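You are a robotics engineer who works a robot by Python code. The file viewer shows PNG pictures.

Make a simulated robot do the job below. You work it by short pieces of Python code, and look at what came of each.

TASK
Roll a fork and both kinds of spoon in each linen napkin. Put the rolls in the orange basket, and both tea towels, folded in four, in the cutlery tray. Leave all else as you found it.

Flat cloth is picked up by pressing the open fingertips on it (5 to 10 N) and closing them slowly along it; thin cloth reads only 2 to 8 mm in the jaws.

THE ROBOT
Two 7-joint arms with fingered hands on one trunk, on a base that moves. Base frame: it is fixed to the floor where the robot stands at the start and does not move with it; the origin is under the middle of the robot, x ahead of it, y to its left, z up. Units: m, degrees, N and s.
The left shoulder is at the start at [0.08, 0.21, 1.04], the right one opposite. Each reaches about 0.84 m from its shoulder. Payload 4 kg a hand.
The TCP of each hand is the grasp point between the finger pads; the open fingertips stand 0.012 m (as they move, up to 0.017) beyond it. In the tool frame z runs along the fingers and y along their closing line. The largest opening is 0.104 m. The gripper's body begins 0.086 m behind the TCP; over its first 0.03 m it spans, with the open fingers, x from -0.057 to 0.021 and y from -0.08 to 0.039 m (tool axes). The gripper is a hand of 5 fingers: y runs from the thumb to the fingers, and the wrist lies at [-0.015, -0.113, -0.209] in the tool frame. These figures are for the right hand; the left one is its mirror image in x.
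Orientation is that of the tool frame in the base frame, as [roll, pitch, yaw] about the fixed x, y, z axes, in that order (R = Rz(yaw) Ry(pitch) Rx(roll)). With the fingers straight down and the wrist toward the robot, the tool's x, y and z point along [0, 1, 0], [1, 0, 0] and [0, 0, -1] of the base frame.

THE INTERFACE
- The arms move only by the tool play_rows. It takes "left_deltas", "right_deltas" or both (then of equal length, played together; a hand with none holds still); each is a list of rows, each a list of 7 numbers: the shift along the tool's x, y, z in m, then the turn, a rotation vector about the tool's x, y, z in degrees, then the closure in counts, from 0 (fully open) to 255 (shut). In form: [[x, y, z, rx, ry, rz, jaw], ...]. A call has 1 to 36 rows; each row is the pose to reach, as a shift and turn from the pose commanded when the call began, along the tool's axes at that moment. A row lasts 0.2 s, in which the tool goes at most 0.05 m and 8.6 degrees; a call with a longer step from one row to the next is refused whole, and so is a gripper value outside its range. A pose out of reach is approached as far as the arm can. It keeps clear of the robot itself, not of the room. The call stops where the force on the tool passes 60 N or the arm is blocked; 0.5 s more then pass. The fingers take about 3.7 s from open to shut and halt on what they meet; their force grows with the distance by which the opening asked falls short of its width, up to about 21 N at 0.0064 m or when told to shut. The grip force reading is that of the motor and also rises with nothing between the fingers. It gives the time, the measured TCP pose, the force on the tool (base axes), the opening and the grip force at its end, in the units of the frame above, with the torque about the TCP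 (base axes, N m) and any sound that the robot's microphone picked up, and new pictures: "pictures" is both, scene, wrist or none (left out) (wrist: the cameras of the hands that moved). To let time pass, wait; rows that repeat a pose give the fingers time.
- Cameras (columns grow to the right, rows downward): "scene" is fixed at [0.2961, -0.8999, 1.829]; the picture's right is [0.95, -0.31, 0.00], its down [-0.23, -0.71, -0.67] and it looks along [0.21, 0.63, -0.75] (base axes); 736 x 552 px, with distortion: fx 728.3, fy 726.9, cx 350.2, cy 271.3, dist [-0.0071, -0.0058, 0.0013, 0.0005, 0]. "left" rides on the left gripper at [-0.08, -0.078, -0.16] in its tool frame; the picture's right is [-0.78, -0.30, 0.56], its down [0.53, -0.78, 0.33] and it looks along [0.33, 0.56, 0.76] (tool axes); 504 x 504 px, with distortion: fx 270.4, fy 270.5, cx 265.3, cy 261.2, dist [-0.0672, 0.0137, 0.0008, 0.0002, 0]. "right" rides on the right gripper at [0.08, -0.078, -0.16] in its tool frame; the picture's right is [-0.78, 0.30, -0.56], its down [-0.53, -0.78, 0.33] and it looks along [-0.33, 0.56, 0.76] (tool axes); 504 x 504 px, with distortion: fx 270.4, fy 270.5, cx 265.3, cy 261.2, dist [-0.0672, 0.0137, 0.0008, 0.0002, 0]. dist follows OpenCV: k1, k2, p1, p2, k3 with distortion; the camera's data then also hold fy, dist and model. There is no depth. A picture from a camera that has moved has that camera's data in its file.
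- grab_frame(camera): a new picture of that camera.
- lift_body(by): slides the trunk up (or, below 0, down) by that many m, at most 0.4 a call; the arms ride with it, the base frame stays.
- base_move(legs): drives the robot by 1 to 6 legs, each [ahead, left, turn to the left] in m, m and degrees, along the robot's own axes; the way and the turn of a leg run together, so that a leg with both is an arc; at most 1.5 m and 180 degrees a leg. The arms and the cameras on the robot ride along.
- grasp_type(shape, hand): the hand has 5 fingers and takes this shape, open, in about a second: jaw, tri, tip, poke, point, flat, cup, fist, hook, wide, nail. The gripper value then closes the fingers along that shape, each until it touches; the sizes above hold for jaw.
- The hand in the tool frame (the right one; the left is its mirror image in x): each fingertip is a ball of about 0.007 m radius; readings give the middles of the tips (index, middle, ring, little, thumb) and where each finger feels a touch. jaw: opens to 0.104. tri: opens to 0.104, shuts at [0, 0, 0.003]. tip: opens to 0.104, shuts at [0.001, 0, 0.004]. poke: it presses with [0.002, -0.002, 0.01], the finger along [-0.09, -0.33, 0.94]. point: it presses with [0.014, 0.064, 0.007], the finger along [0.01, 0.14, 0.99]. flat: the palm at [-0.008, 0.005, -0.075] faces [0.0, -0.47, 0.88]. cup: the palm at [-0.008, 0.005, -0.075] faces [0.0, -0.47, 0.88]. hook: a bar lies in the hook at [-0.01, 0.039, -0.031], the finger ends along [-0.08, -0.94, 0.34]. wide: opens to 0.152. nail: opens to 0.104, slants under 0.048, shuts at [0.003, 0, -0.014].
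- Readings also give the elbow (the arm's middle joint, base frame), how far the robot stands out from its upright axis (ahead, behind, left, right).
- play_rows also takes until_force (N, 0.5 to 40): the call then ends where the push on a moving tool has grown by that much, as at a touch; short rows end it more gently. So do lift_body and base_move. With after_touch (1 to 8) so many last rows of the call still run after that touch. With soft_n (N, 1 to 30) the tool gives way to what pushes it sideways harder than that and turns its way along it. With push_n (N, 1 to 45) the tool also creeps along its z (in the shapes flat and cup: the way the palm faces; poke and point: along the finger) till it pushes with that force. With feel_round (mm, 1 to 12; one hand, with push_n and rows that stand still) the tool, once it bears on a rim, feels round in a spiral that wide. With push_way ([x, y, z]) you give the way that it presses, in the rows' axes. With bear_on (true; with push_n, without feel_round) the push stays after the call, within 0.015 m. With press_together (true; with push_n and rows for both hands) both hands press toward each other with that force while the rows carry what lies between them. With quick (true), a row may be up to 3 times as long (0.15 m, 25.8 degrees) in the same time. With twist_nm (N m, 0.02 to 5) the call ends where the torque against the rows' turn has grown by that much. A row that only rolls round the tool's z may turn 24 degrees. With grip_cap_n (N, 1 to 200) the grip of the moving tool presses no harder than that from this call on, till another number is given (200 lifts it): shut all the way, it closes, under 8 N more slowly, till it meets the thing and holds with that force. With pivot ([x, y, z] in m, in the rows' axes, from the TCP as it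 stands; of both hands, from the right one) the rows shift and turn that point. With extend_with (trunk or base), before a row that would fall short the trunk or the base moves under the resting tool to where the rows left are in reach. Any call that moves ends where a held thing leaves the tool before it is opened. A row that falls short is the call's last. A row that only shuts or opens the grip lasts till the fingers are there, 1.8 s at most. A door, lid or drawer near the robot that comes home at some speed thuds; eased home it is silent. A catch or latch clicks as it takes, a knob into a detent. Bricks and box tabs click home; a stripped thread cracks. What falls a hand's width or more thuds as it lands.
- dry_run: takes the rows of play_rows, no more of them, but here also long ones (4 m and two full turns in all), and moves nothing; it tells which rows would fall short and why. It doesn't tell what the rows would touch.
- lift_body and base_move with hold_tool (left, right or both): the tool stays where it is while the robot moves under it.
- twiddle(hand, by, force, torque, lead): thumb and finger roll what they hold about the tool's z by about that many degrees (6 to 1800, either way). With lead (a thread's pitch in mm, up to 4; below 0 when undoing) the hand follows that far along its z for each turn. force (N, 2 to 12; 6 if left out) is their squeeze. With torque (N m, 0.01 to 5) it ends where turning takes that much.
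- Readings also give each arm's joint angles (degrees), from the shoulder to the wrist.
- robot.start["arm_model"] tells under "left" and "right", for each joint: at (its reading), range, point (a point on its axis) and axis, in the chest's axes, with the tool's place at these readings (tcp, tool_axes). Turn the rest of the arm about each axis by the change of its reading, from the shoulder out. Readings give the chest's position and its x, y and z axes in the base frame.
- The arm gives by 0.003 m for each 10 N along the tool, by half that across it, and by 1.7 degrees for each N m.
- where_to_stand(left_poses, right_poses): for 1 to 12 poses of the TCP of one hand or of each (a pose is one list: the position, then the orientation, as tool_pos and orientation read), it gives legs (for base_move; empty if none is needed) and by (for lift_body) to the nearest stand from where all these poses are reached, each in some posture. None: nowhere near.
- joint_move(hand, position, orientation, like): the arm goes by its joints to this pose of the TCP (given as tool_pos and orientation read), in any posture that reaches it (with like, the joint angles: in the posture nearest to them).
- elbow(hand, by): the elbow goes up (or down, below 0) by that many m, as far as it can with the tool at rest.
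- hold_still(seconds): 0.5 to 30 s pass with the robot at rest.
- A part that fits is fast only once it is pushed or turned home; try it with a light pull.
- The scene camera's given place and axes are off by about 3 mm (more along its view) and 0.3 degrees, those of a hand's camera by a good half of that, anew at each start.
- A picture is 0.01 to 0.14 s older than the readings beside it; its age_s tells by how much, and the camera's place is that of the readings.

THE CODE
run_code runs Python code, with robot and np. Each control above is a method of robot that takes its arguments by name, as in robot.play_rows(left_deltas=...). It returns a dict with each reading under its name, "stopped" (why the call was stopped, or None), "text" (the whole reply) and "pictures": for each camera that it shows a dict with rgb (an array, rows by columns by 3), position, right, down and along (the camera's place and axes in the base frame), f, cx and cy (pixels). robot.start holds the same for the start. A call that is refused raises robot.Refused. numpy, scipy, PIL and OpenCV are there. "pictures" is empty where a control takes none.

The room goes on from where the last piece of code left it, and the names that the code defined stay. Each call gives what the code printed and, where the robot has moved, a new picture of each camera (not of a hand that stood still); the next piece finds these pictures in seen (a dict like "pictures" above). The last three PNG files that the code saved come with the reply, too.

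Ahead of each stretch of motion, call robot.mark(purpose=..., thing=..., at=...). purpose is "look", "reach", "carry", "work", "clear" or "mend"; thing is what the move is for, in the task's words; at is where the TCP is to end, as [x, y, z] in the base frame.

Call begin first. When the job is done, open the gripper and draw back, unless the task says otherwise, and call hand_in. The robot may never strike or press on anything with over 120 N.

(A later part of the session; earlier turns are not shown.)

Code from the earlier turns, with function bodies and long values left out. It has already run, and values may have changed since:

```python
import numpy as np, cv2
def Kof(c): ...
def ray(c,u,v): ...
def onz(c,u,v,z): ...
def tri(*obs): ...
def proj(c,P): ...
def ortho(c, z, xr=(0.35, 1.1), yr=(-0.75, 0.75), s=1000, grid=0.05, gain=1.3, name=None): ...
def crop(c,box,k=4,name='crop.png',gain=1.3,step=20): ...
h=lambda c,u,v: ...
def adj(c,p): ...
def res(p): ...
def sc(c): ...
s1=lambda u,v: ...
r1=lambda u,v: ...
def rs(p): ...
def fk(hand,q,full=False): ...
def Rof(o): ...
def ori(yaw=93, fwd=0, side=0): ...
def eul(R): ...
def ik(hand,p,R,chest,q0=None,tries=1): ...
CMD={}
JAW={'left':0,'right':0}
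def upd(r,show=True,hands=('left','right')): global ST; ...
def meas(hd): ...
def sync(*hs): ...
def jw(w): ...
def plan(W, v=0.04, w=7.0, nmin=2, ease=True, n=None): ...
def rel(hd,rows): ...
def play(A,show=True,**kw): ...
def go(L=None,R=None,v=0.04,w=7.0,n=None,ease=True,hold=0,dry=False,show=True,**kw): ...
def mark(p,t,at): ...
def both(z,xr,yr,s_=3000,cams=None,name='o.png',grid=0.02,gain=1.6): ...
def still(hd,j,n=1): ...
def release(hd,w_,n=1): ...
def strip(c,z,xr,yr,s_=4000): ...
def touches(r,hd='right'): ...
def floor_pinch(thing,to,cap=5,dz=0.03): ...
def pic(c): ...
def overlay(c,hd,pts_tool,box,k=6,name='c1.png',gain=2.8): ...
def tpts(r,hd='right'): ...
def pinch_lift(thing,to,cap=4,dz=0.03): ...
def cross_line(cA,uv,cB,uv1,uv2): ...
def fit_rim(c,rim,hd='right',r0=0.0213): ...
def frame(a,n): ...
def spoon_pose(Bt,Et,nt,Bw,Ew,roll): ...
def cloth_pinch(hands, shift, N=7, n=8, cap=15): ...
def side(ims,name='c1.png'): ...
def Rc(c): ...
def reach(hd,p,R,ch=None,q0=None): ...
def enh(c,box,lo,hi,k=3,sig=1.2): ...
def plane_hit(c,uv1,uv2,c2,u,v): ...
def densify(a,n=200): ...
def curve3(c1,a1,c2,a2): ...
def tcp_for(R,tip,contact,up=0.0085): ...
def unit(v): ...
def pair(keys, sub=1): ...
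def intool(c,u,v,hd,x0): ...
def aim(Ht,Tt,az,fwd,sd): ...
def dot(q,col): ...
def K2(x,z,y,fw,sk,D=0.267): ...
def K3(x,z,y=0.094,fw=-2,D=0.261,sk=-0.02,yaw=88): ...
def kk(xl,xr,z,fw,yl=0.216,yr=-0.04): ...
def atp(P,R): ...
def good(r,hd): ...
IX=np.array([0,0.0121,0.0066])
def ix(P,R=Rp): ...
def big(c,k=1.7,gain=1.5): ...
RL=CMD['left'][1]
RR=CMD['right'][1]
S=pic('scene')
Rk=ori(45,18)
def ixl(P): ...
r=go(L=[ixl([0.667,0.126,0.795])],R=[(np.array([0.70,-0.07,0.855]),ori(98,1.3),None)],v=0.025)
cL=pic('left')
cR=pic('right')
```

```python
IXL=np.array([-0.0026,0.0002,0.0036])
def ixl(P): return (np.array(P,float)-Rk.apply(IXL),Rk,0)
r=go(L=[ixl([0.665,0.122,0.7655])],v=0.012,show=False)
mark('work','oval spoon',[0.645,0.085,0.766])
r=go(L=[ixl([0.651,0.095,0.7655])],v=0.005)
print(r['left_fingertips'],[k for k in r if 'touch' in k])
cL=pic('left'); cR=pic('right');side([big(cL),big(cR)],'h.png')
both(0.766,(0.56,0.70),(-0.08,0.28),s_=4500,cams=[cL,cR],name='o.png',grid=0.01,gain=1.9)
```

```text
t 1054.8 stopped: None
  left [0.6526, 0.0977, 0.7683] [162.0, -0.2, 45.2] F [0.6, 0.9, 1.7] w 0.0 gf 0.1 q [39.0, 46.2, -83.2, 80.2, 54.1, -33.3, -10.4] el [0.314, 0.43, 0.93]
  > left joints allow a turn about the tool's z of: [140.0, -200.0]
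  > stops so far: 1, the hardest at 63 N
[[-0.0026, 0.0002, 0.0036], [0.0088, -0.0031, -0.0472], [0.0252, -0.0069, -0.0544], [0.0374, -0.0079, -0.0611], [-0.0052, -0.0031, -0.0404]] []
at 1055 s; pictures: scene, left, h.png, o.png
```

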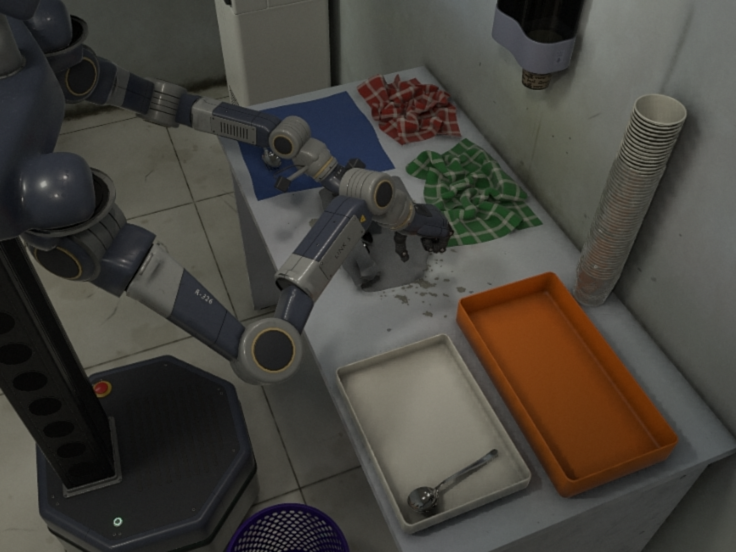

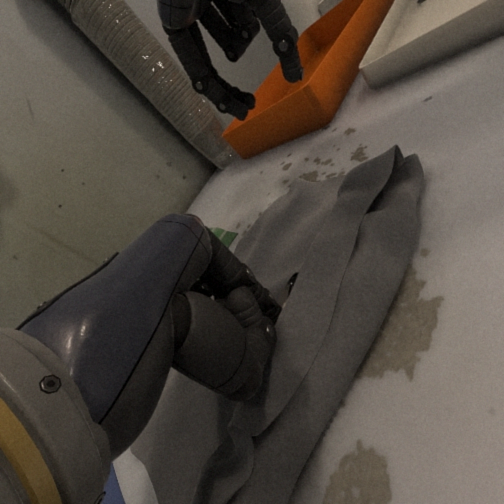

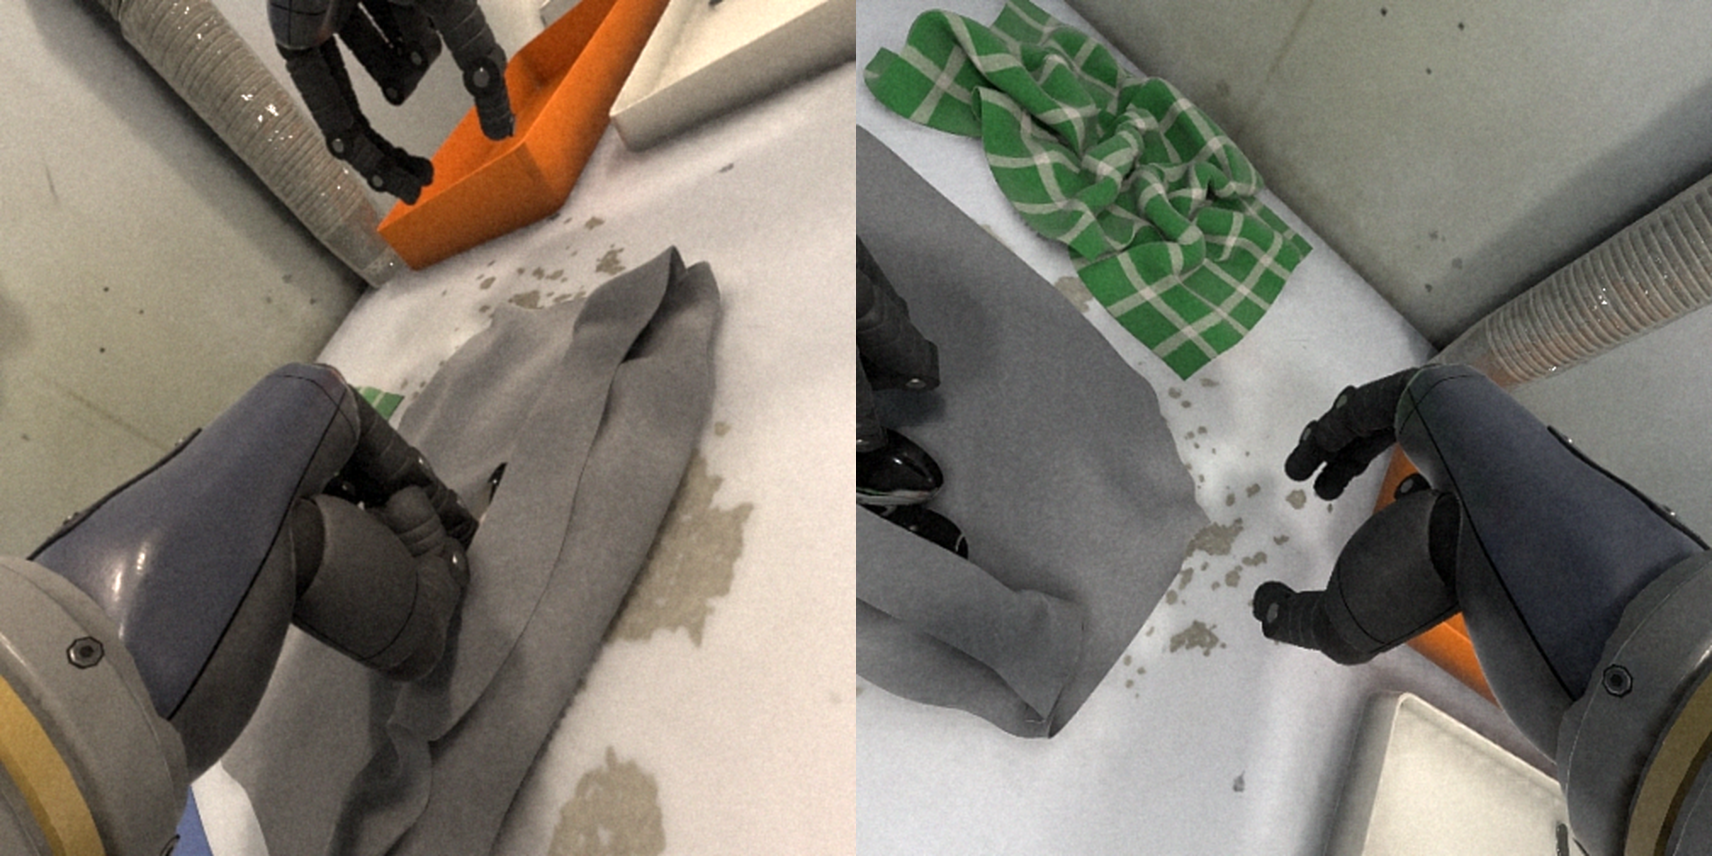

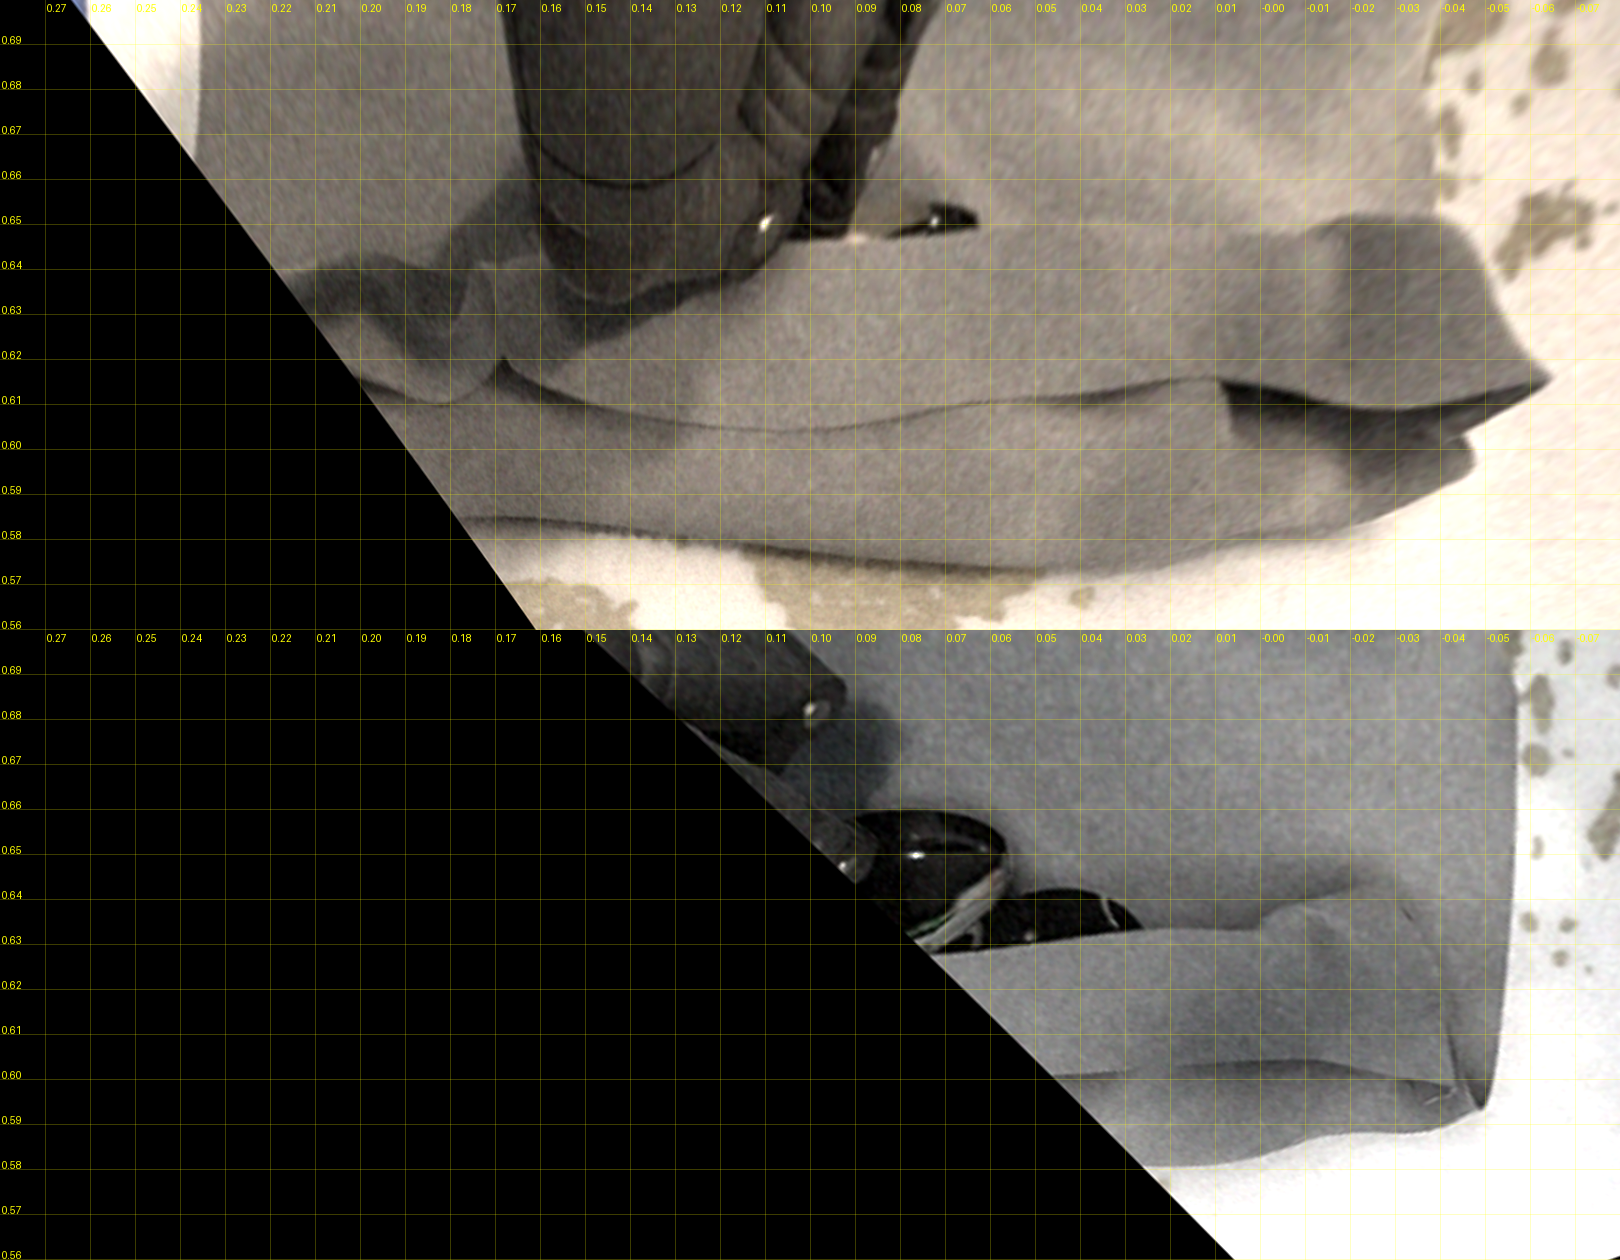

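```python
print(r['text'])
P=np.array(r['left_tool_pos'])+meas('left')[1].apply(IXL);print(P,proj(cR,P[None]),proj(cL,P[None]))
crop(cR,(0,220,110,350),k=7,name='a.png',gain=2.5,step=10)
crop(cL,(240,240,340,360),k=7,name='b.png',gain=2.2,step=10)
```

```text
t: 1054.8
left_tool_pos: [0.6526, 0.0977, 0.7683]
left_orientation: [162.0, -0.2, 45.2]
left_contact_force: [0.6, 0.9, 1.7]
left_moment: [0.04, 0.21, -0.06]
left_grip_width: 0.0
left_grip_force: 0.1
left_shape: poke
left_fingertips: [[-0.0026, 0.0002, 0.0036], [0.0088, -0.0031, -0.0472], [0.0252, -0.0069, -0.0544], [0.0374, -0.0079, -0.0611], [-0.0052, -0.0031, -0.0404]]
left_joint angles: [39.0, 46.2, -83.2, 80.2, 54.1, -33.3, -10.4]
left_elbow: [0.314, 0.43, 0.93]
right_tool_pos: [0.7003, -0.0703, 0.8546]
right_orientation: [178.7, 0.0, 98.1]
right_contact_force: [0.1, 2.0, -1.8]
right_moment: [-0.25, -0.21, -0.16]
right_grip_width: 0.0458
right_grip_force: 0.1
right_shape: tri
right_fingertips: [[0.0087, 0.0302, 0.0043], [-0.0092, 0.0299, 0.0038], [-0.0247, -0.0078, -0.0551], [-0.0355, -0.0079, -0.0618], [0.0, -0.0298, 0.0031]]
right_joint angles: [32.6, 59.5, -68.1, 80.9, 36.1, -70.3, 31.1]
right_elbow: [0.365, -0.293, 0.981]
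left joints allow a turn about the tool's z of: [140.0, -200.0]
trunk travel left (down, up): [-0.513, 0.327]
robot x, y, heading: [0.0812, 0.0703, -0.1]
stands out: [0.69, 0.27, 0.44, 0.44]
chest position: [0.0833, 0.0689, 1.1392]
chest axes: [[1.0, 0.002, -0.003], [-0.002, 1.0, 0.0001], [0.003, -0.0001, 1.0]]
stops so far: 1, the hardest at 63 N
[0.65170057 0.09494555 0.76492894] [[  4.31712842 254.01140678]] [[276.83601626 310.42767127]]
at 1055 s; pictures: a.png, b.png
```

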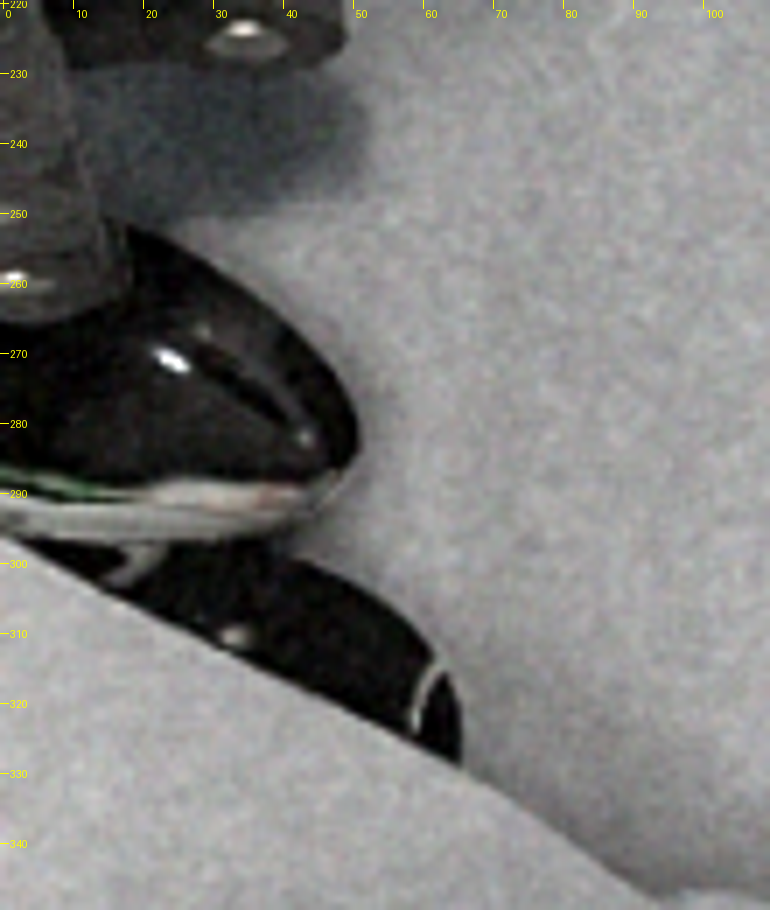

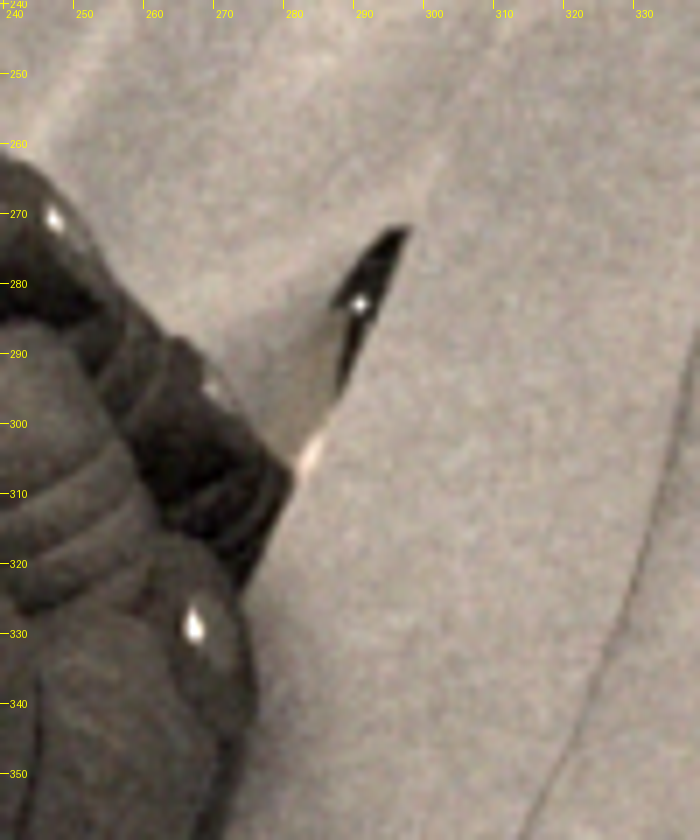

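```python
r=go(L=[ixl([0.646,0.066,0.765])],v=0.005)
print(touches(r,'left'))
cL=pic('left'); cR=pic('right')
both(0.762,(0.56,0.70),(-0.08,0.16),s_=5000,cams=[cL,cR],name='o.png',grid=0.01,gain=1.9)
```

```text
t 1056.9 stopped: None
  left [0.6474, 0.0696, 0.7683] [162.0, -0.2, 45.2] F [0.5, 0.6, 1.5] w 0.0 gf 0.1 q [34.7, 45.3, -82.1, 80.4, 47.5, -33.7, -3.6] el [0.322, 0.416, 0.926]
  > left_touch: [[-0.0051, 0.0026, 0.0108], -, -, -, -]
  > left joints allow a turn about the tool's z of: [140.0, -190.0]
  > stops so far: 1, the hardest at 63 N
1
at 1057 s; pictures: scene, left, o.png
```

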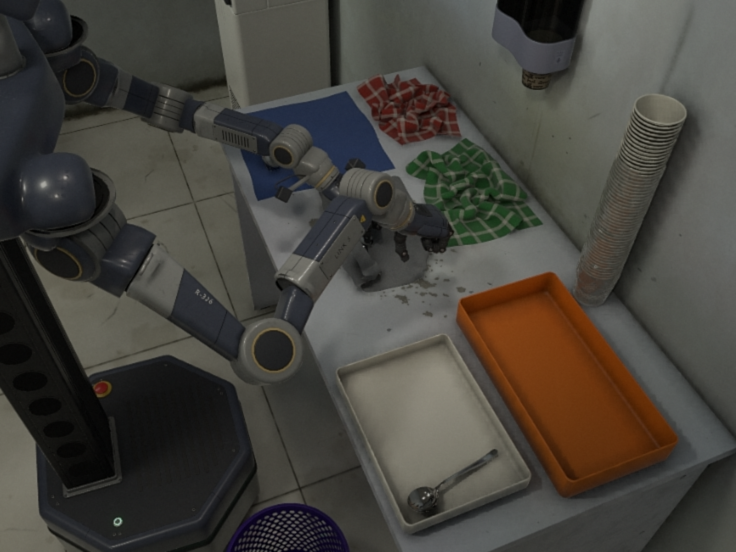

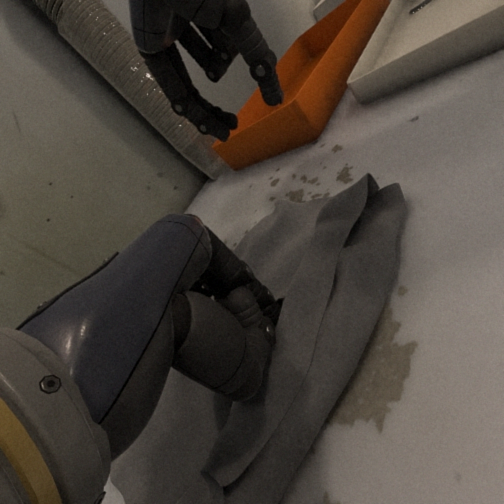

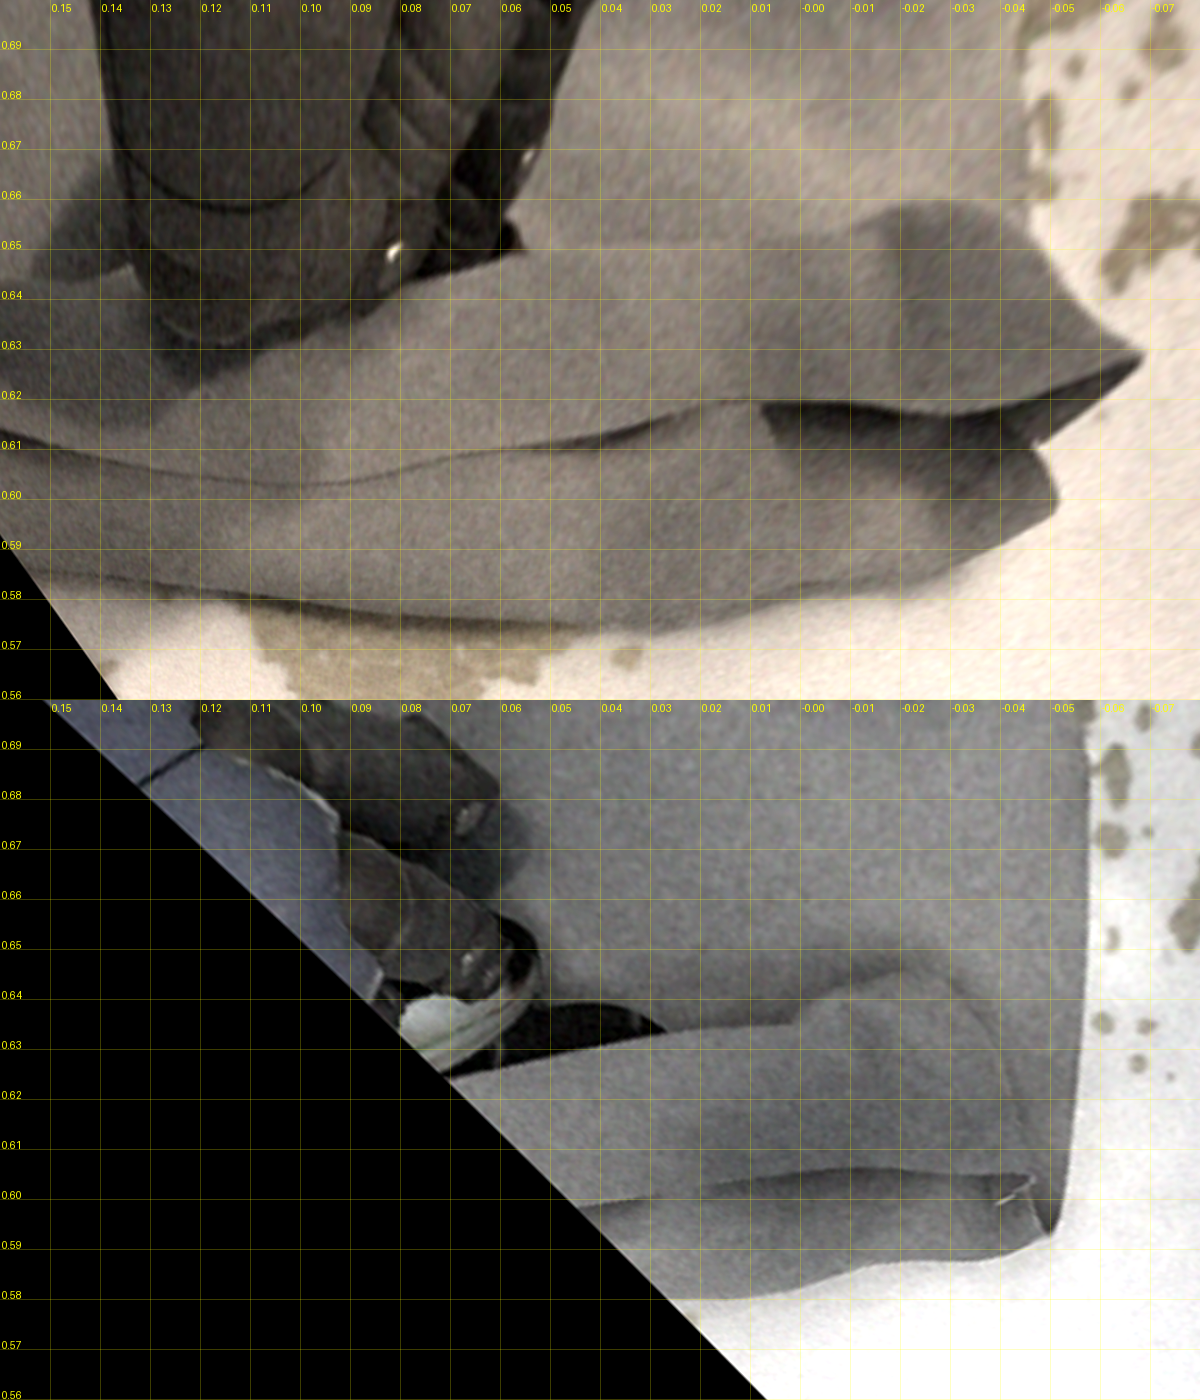

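```python
r=go(L=[ixl([0.644,0.050,0.7642])],v=0.004)
cL=pic('left'); cR=pic('right')
both(0.762,(0.56,0.70),(-0.08,0.16),s_=5000,cams=[cL,cR],name='o.png',grid=0.01,gain=1.9)
```

```text
t 1058.8 stopped: None
  left [0.6455, 0.0535, 0.7671] [162.0, -0.2, 45.2] F [-1.1, -0.3, 2.6] w 0.0 gf 0.1 q [31.7, 44.5, -80.7, 79.7, 44.1, -34.0, -0.8] el [0.326, 0.406, 0.923]
  > left_touch: [[-0.0058, 0.0065, 0.0115], -, -, -, -]
  > left joints allow a turn about the tool's z of: [140.0, -190.0]
  > stops so far: 1, the hardest at 63 N
at 1059 s; pictures: scene, left, o.png
```

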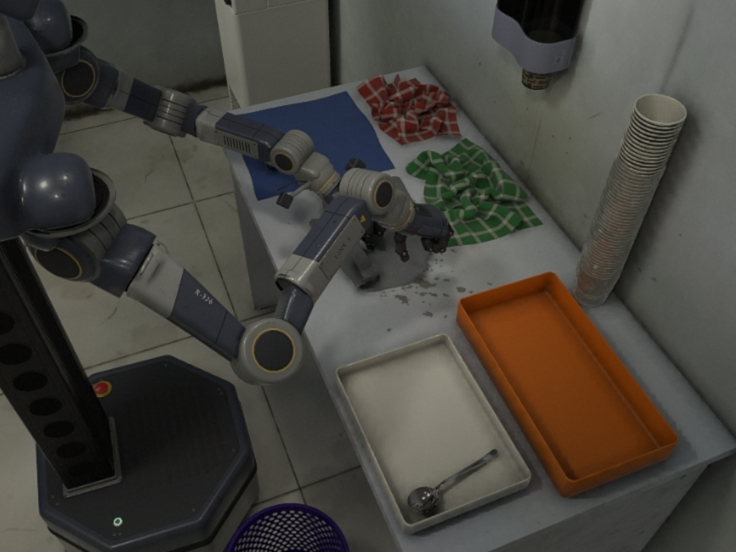

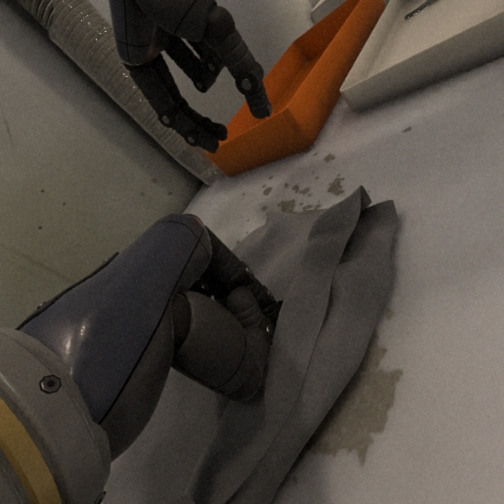

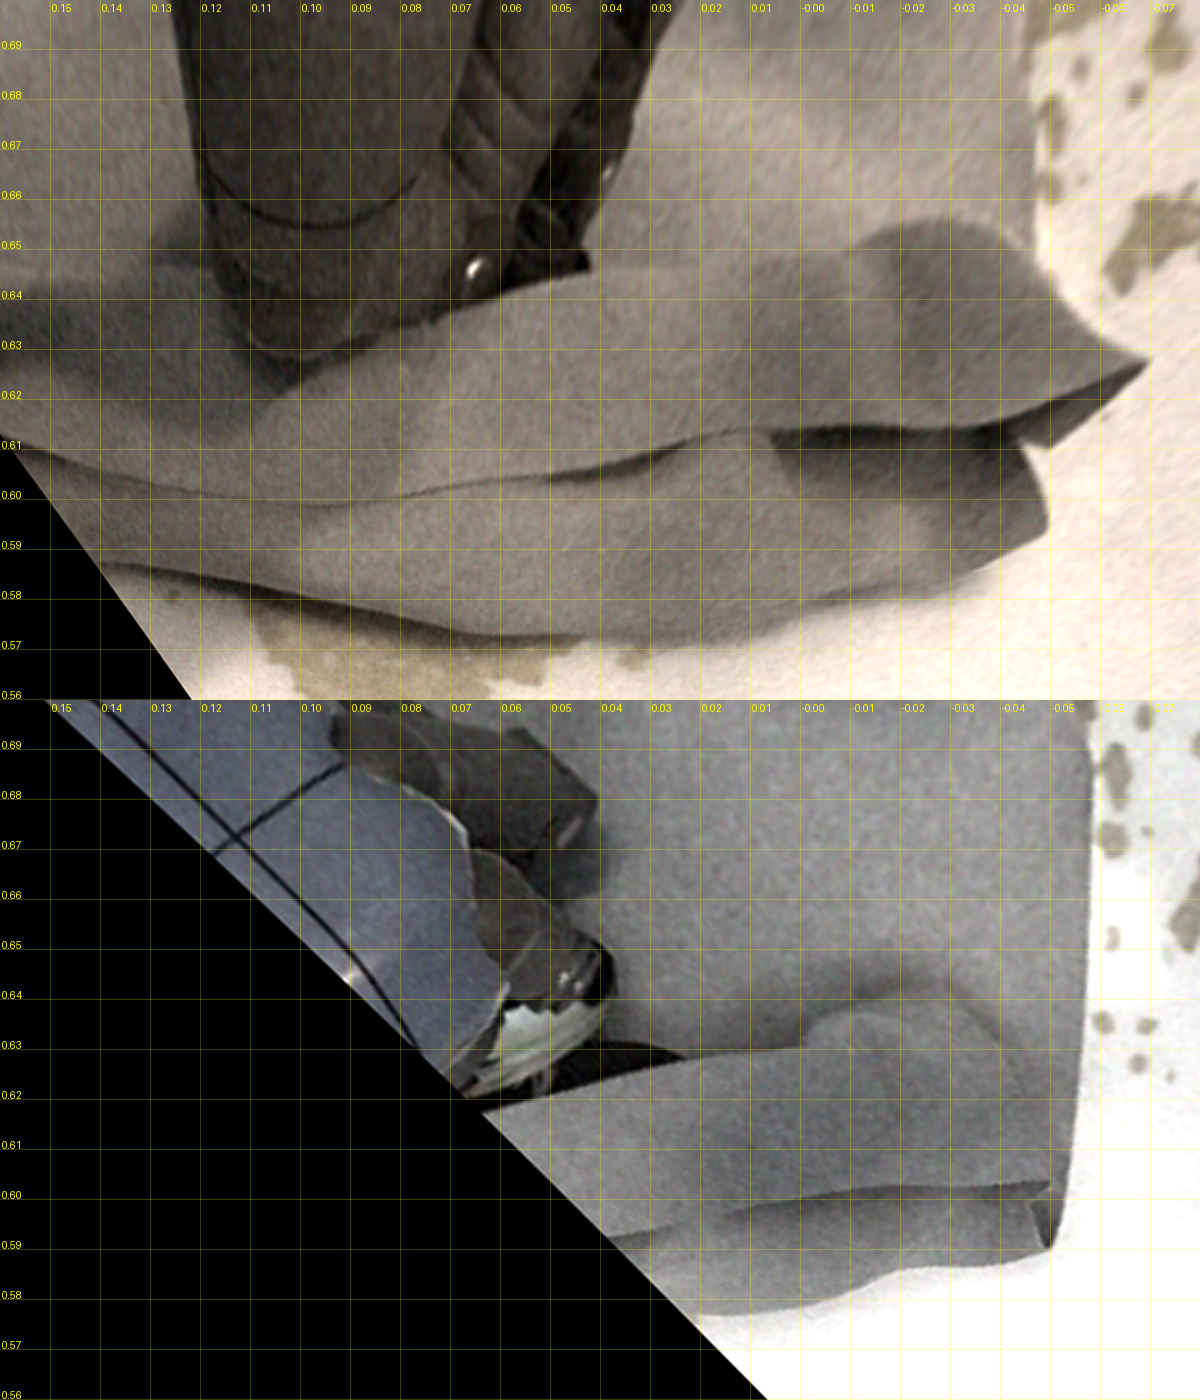

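```python
r=go(L=[ixl([0.644,0.037,0.7645])],v=0.004)
mark('clear','oval spoon',[0.68,0.16,0.86])
r=go(L=[ixl([0.646,0.041,0.785]),(np.array([0.665,0.12,0.85]),ori(50,8),0),(np.array([0.69,0.20,0.865]),ori(62,1.3),0)],v=0.025,show=False)
r=robot.grasp_type(shape='tri',hand='left');upd(r,True,('left',));JAW['left']=0;sync('left')
S=pic('scene');cL=pic('left'); cR=pic('right')
side([big(cL),big(cR)],'h.png')
both(0.757,(0.54,0.80),(-0.08,0.28),s_=2400,cams=[cL,cR],name='o.png',grid=0.02,gain=1.9)
```

```text
t 1060.7 stopped: None
  left [0.6459, 0.04, 0.7674] [162.0, -0.2, 45.2] F [0.0, 0.7, 1.8] w 0.0 gf 0.1 q [28.8, 44.2, -79.2, 78.9, 41.8, -34.3, 1.4] el [0.331, 0.396, 0.921]
  > left_touch: [[-0.0051, 0.004, 0.0109], -, -, -, -]
  > left joints allow a turn about the tool's z of: [120.0, -190.0]
  > stops so far: 1, the hardest at 63 N
t 1064.3 stopped: None
  left [0.6903, 0.2003, 0.8655] [178.9, -0.4, 62.0] F [-0.7, 0.3, 0.5] w 0.0924 gf 0.0 q [36.0, 63.8, -70.5, 79.8, 54.3, -64.6, 8.3] el [0.364, 0.451, 1.0]
  > stops so far: 1, the hardest at 63 N
at 1064 s; pictures: scene, left, h.png, o.png
```

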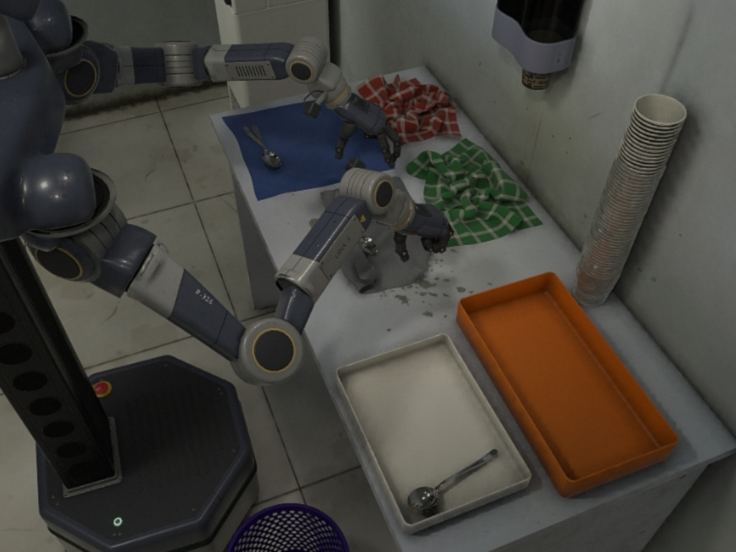

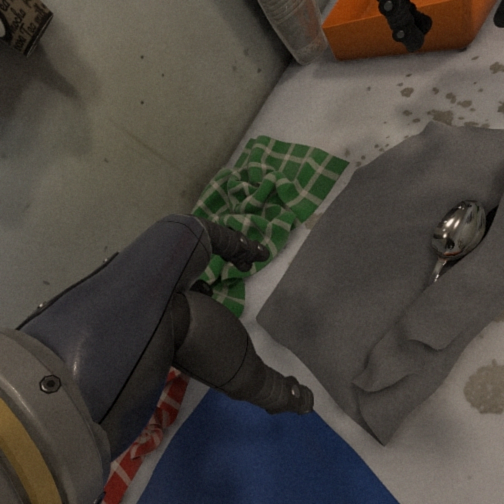

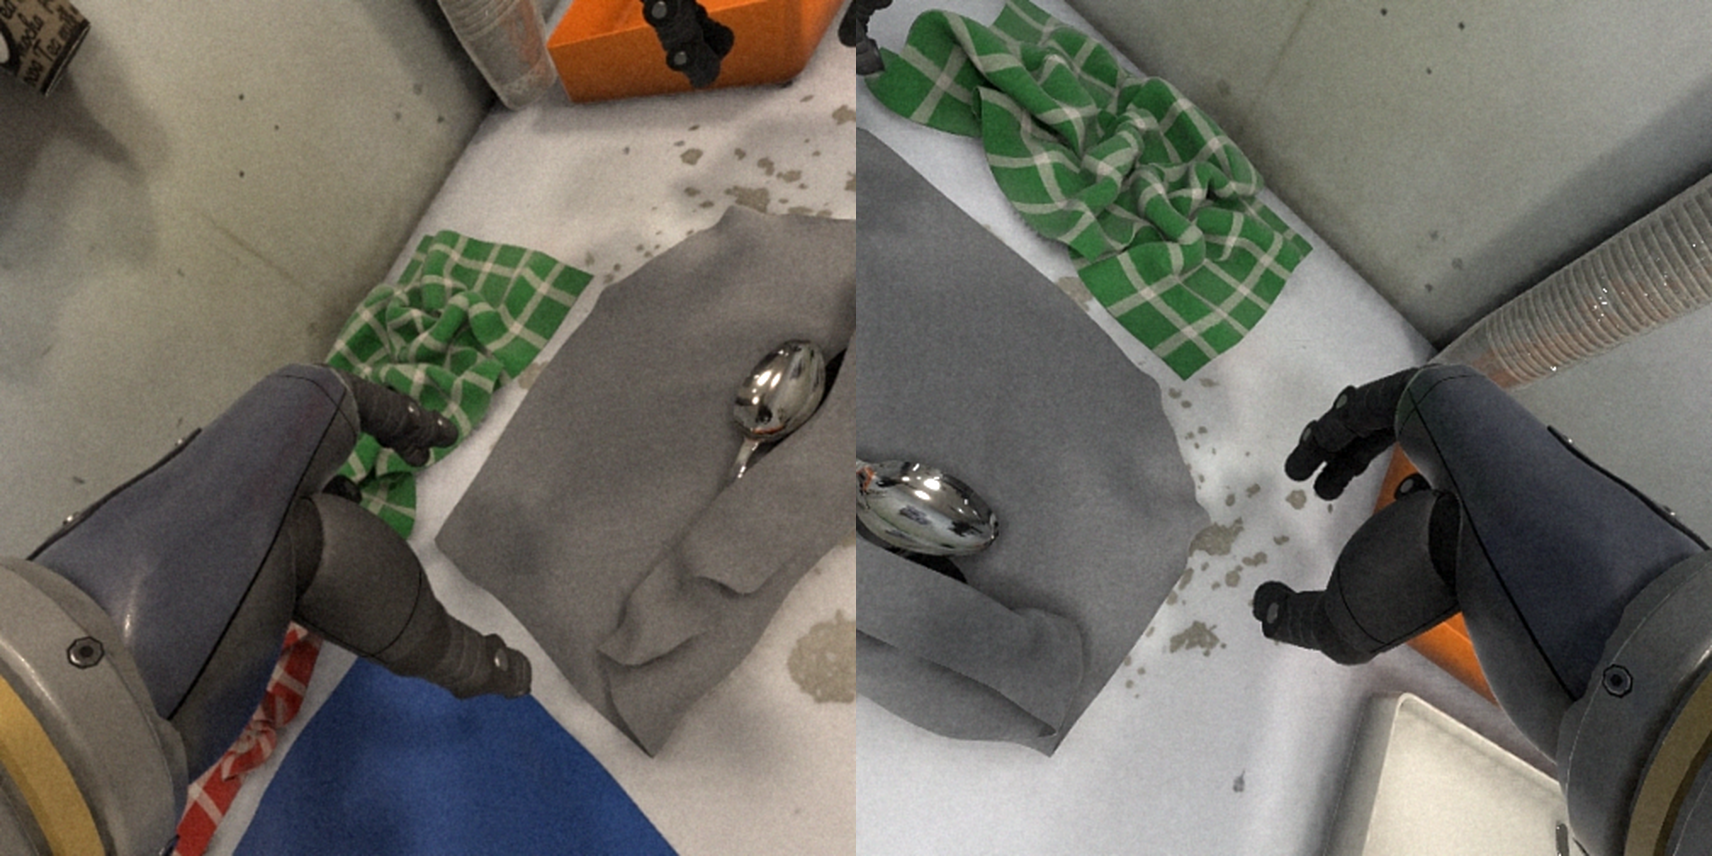

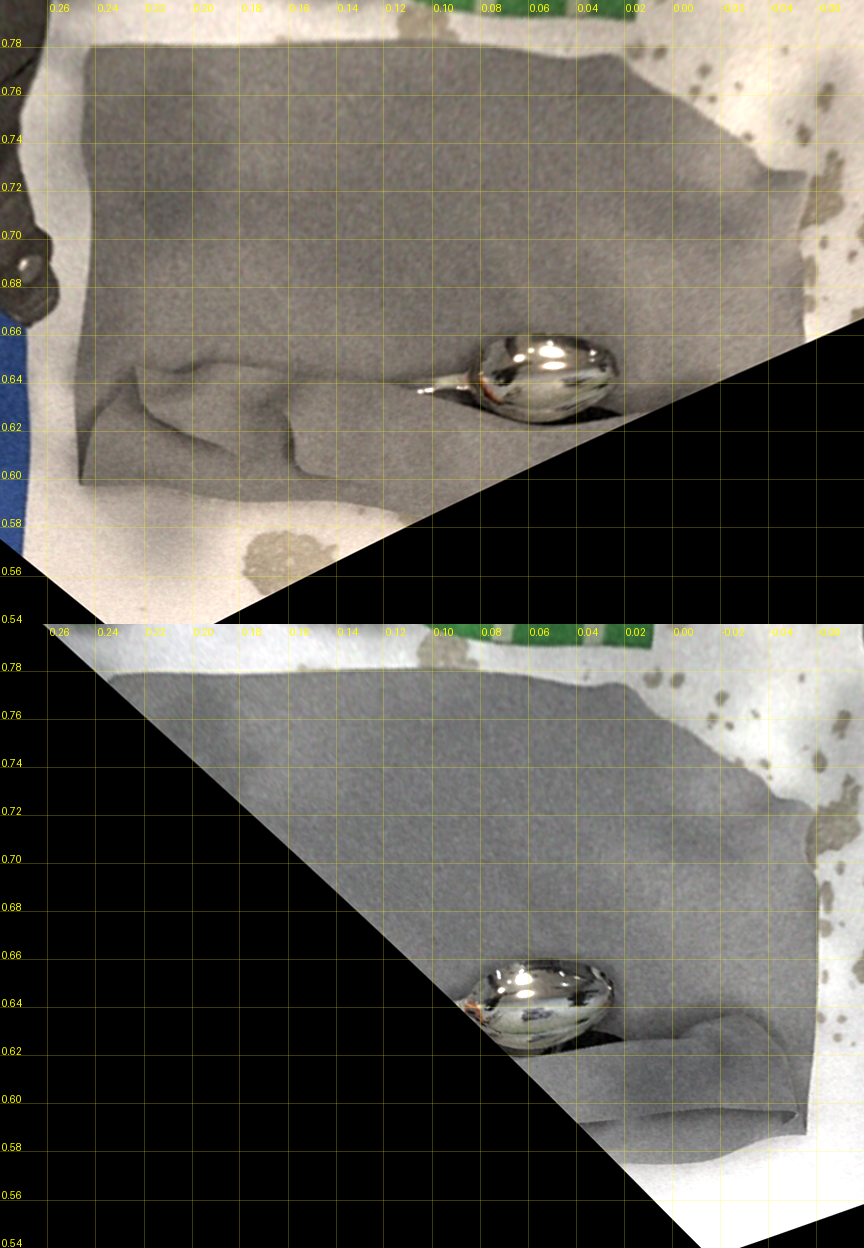

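```python
RL=ori(75,1.3);RR=ori(105,1.3)
pL=np.array([0.7425,0.2235,0.766]);pR=np.array([0.738,0.038,0.766])
mark('reach','grey napkin: far edge',list(pL))
Lw=[(pL+[-0.003,0,0.045],RL,jw(0.045)),(pL,RL,None)];Rw=[(pR+[-0.003,-0.01,0.045],RR,jw(0.045)),(pR,RR,None)]
go(L=Lw,R=Rw,v=0.02,dry=True)
go(L=Lw+[(pL+[-0.021,-0.006,0],RL,255),(np.array([0.64,0.217,0.86]),RL,None),(np.array([0.56,0.217,0.79]),RL,None)],R=Rw+[(pR+[-0.021,0.006,0],RR,255),(np.array([0.64,0.044,0.86]),RR,None),(np.array([0.56,0.044,0.79]),RR,None)],v=0.02,dry=True)
```

```text
12 rows; every row is in reach
left fingertips at the last pose, as now bent (base frame): [[0.792, 0.201, 0.762], [0.801, 0.217, 0.763], [0.741, 0.25, 0.821], [0.743, 0.261, 0.826], [0.686, 0.238, 0.762]]
right fingertips at the last pose, as now bent (base frame): [[0.765, 0.055, 0.762], [0.77, 0.037, 0.762], [0.737, 0.012, 0.82], [0.739, 0.001, 0.827], [0.71, 0.03, 0.762]]
29 rows; every row is in reach
left fingertips at the last pose, as now bent (base frame): [[0.61, 0.194, 0.787], [0.619, 0.21, 0.787], [0.559, 0.243, 0.844], [0.561, 0.255, 0.85], [0.503, 0.232, 0.786]]
right fingertips at the last pose, as now bent (base frame): [[0.587, 0.061, 0.786], [0.592, 0.043, 0.786], [0.559, 0.018, 0.844], [0.561, 0.007, 0.851], [0.532, 0.036, 0.786]]
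at 1065 s; pictures: scene
```

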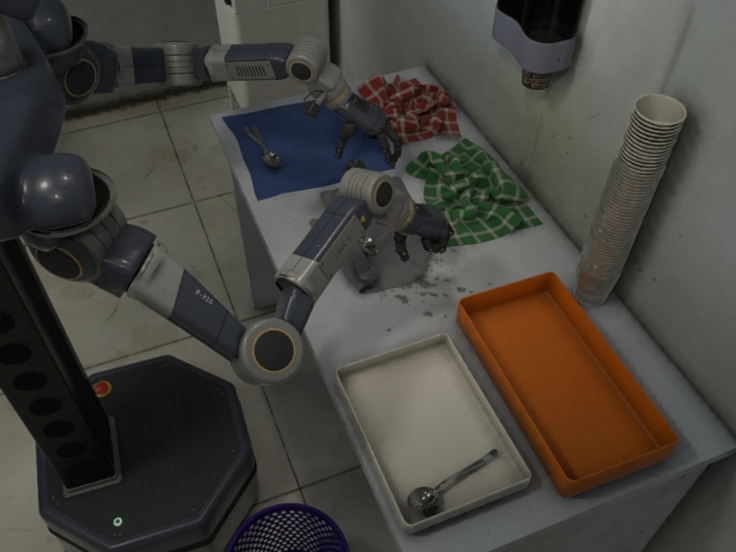

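```python
r=go(L=Lw,R=Rw,v=0.018,hold=1)
print(tpts(r,'left').round(4),tpts(r,'right').round(4))
cL=pic('left'); cR=pic('right')
both(0.754,(0.62,0.82),(-0.08,0.28),s_=3000,cams=[cL,cR],name='o.png',grid=0.02,gain=1.9)
```

```text
t 1067.7 stopped: None
  left [0.7426, 0.2237, 0.7655] [178.6, 0.3, 75.1] F [-0.3, 0.5, 1.0] w 0.0425 gf 0.1 q [29.3, 57.5, -71.9, 60.8, 44.1, -50.4, 15.4] el [0.368, 0.418, 0.972]
  right [0.7383, 0.0384, 0.7653] [178.7, -0.2, 105.0] F [-0.3, 0.1, -0.3] w 0.0458 gf 0.1 q [12.0, 58.5, -69.9, 56.2, 34.6, -52.8, 31.2] el [0.403, -0.211, 0.976]
  > left joints allow a turn about the tool's z of: [60.0, -100.0]
  > right joints allow a turn about the tool's z of: [70.0, -60.0]
  > stops so far: 1, the hardest at 63 N
Traceback (most recent call last):
  File "code366", line 2, in <module>
    print(tpts(r,'left').round(4),tpts(r,'right').round(4))
          ^^^^^^^^^^^^^^^^^^^^
AttributeError: 'list' object has no attribute 'round'. Did you mean: 'count'?
at 1068 s; pictures: scene, right, left
```

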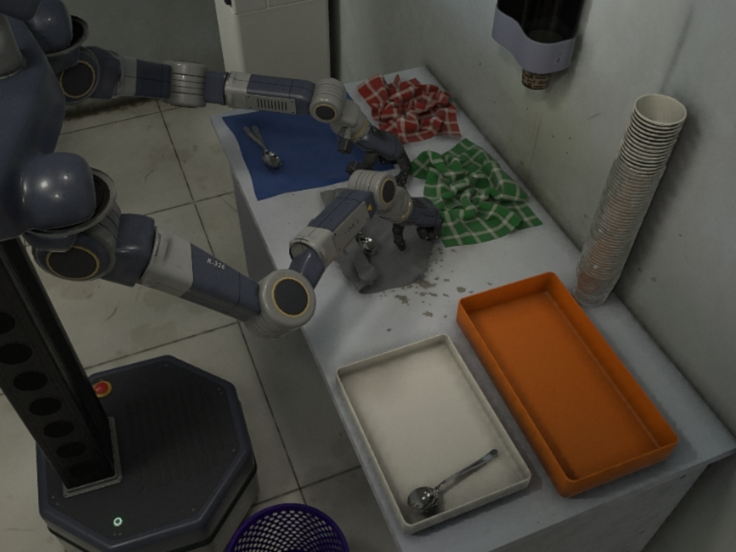

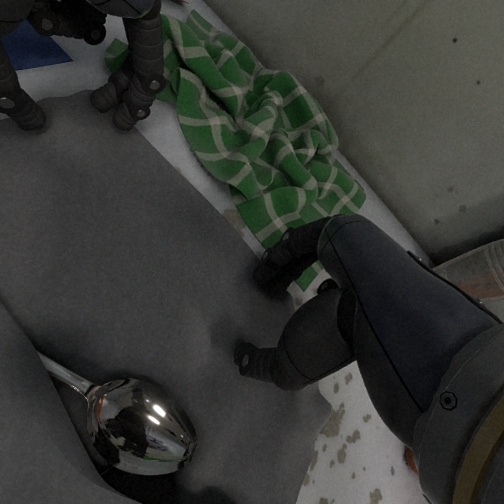

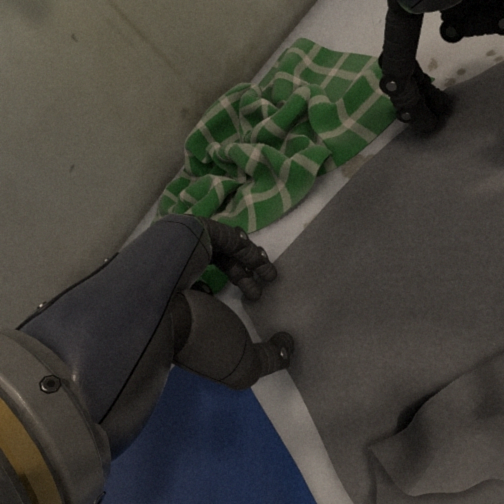

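```python
print(tpts(r,'left'),tpts(r,'right'))
mark('work','grey napkin: pinch far edge',[0.72,0.218,0.763])
r=cloth_pinch(('left','right'),{'left':[-0.020,-0.0055,0],'right':[-0.021,0.0057,0]},N=10,n=11,cap=16)
print(good(r,'left'),good(r,'right'))
cL=pic('left'); cR=pic('right');side([big(cL),big(cR)],'h.png')
```

```text
[None, None, None, None, None] [None, None, None, None, None]
t 1068.8 stopped: None
  left [0.7428, 0.2224, 0.7628] [178.6, 0.3, 75.1] F [-0.9, 1.2, 10.4] w 0.0455 gf 0.2 q [28.5, 57.4, -71.7, 59.3, 44.3, -49.7, 14.8] el [0.369, 0.415, 0.972]
  right [0.7385, 0.0385, 0.7629] [178.8, -0.4, 105.1] F [-0.6, 0.1, 10.8] w 0.0462 gf 0.0 q [11.4, 58.5, -69.5, 54.7, 35.1, -52.1, 30.5] el [0.404, -0.208, 0.976]
  > left_mean force: [-0.72, 0.86, 5.74]
  > right_mean force: [-0.8, 0.12, 6.36]
  > right_touch: [-, -, -, -, [0.0031, -0.0343, 0.0122]]
  > left joints allow a turn about the tool's z of: [60.0, -90.0]
  > right joints allow a turn about the tool's z of: [70.0, -60.0]
  > stops so far: 1, the hardest at 63 N
t 1072.0 stopped: None
  left [0.7242, 0.2163, 0.7609] [178.0, 0.4, 75.1] F [-0.4, 0.0, 10.3] w 0.0086 gf 15.5 q [31.4, 54.7, -72.8, 65.5, 40.4, -51.0, 18.0] el [0.355, 0.422, 0.96]
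  right [0.7202, 0.0443, 0.7611] [177.8, -0.5, 105.0] F [2.1, -0.2, 11.0] w 0.0073 gf 15.8 q [13.5, 55.7, -70.5, 60.7, 30.8, -53.6, 34.2] el [0.393, -0.216, 0.964]
  > left_mean force: [0.15, 0.47, 10.93]
  > right_mean force: [2.18, -0.04, 10.52]
  > left joints allow a turn about the tool's z of: [70.0, -100.0]
  > right joints allow a turn about the tool's z of: [80.0, -70.0]
  > stops so far: 1, the hardest at 63 N
left [[-0.0076, 0.0093, 0.0037], [0.0087, 0.0082, 0.002], [0.0242, -0.0047, -0.0649], [0.0366, -0.0056, -0.0711], [-0.0006, -0.0052, 0.0009]]
right [[0.0077, 0.0081, 0.0023], [-0.0094, 0.0081, 0.0024], [-0.0248, -0.0044, -0.0651], [-0.0365, -0.0054, -0.0694], [0.0022, -0.0029, 0.0008]]
(0.0163, 0.0163) (0.0124, 0.0124)
at 1072 s; pictures: scene, right, left, h.png
```

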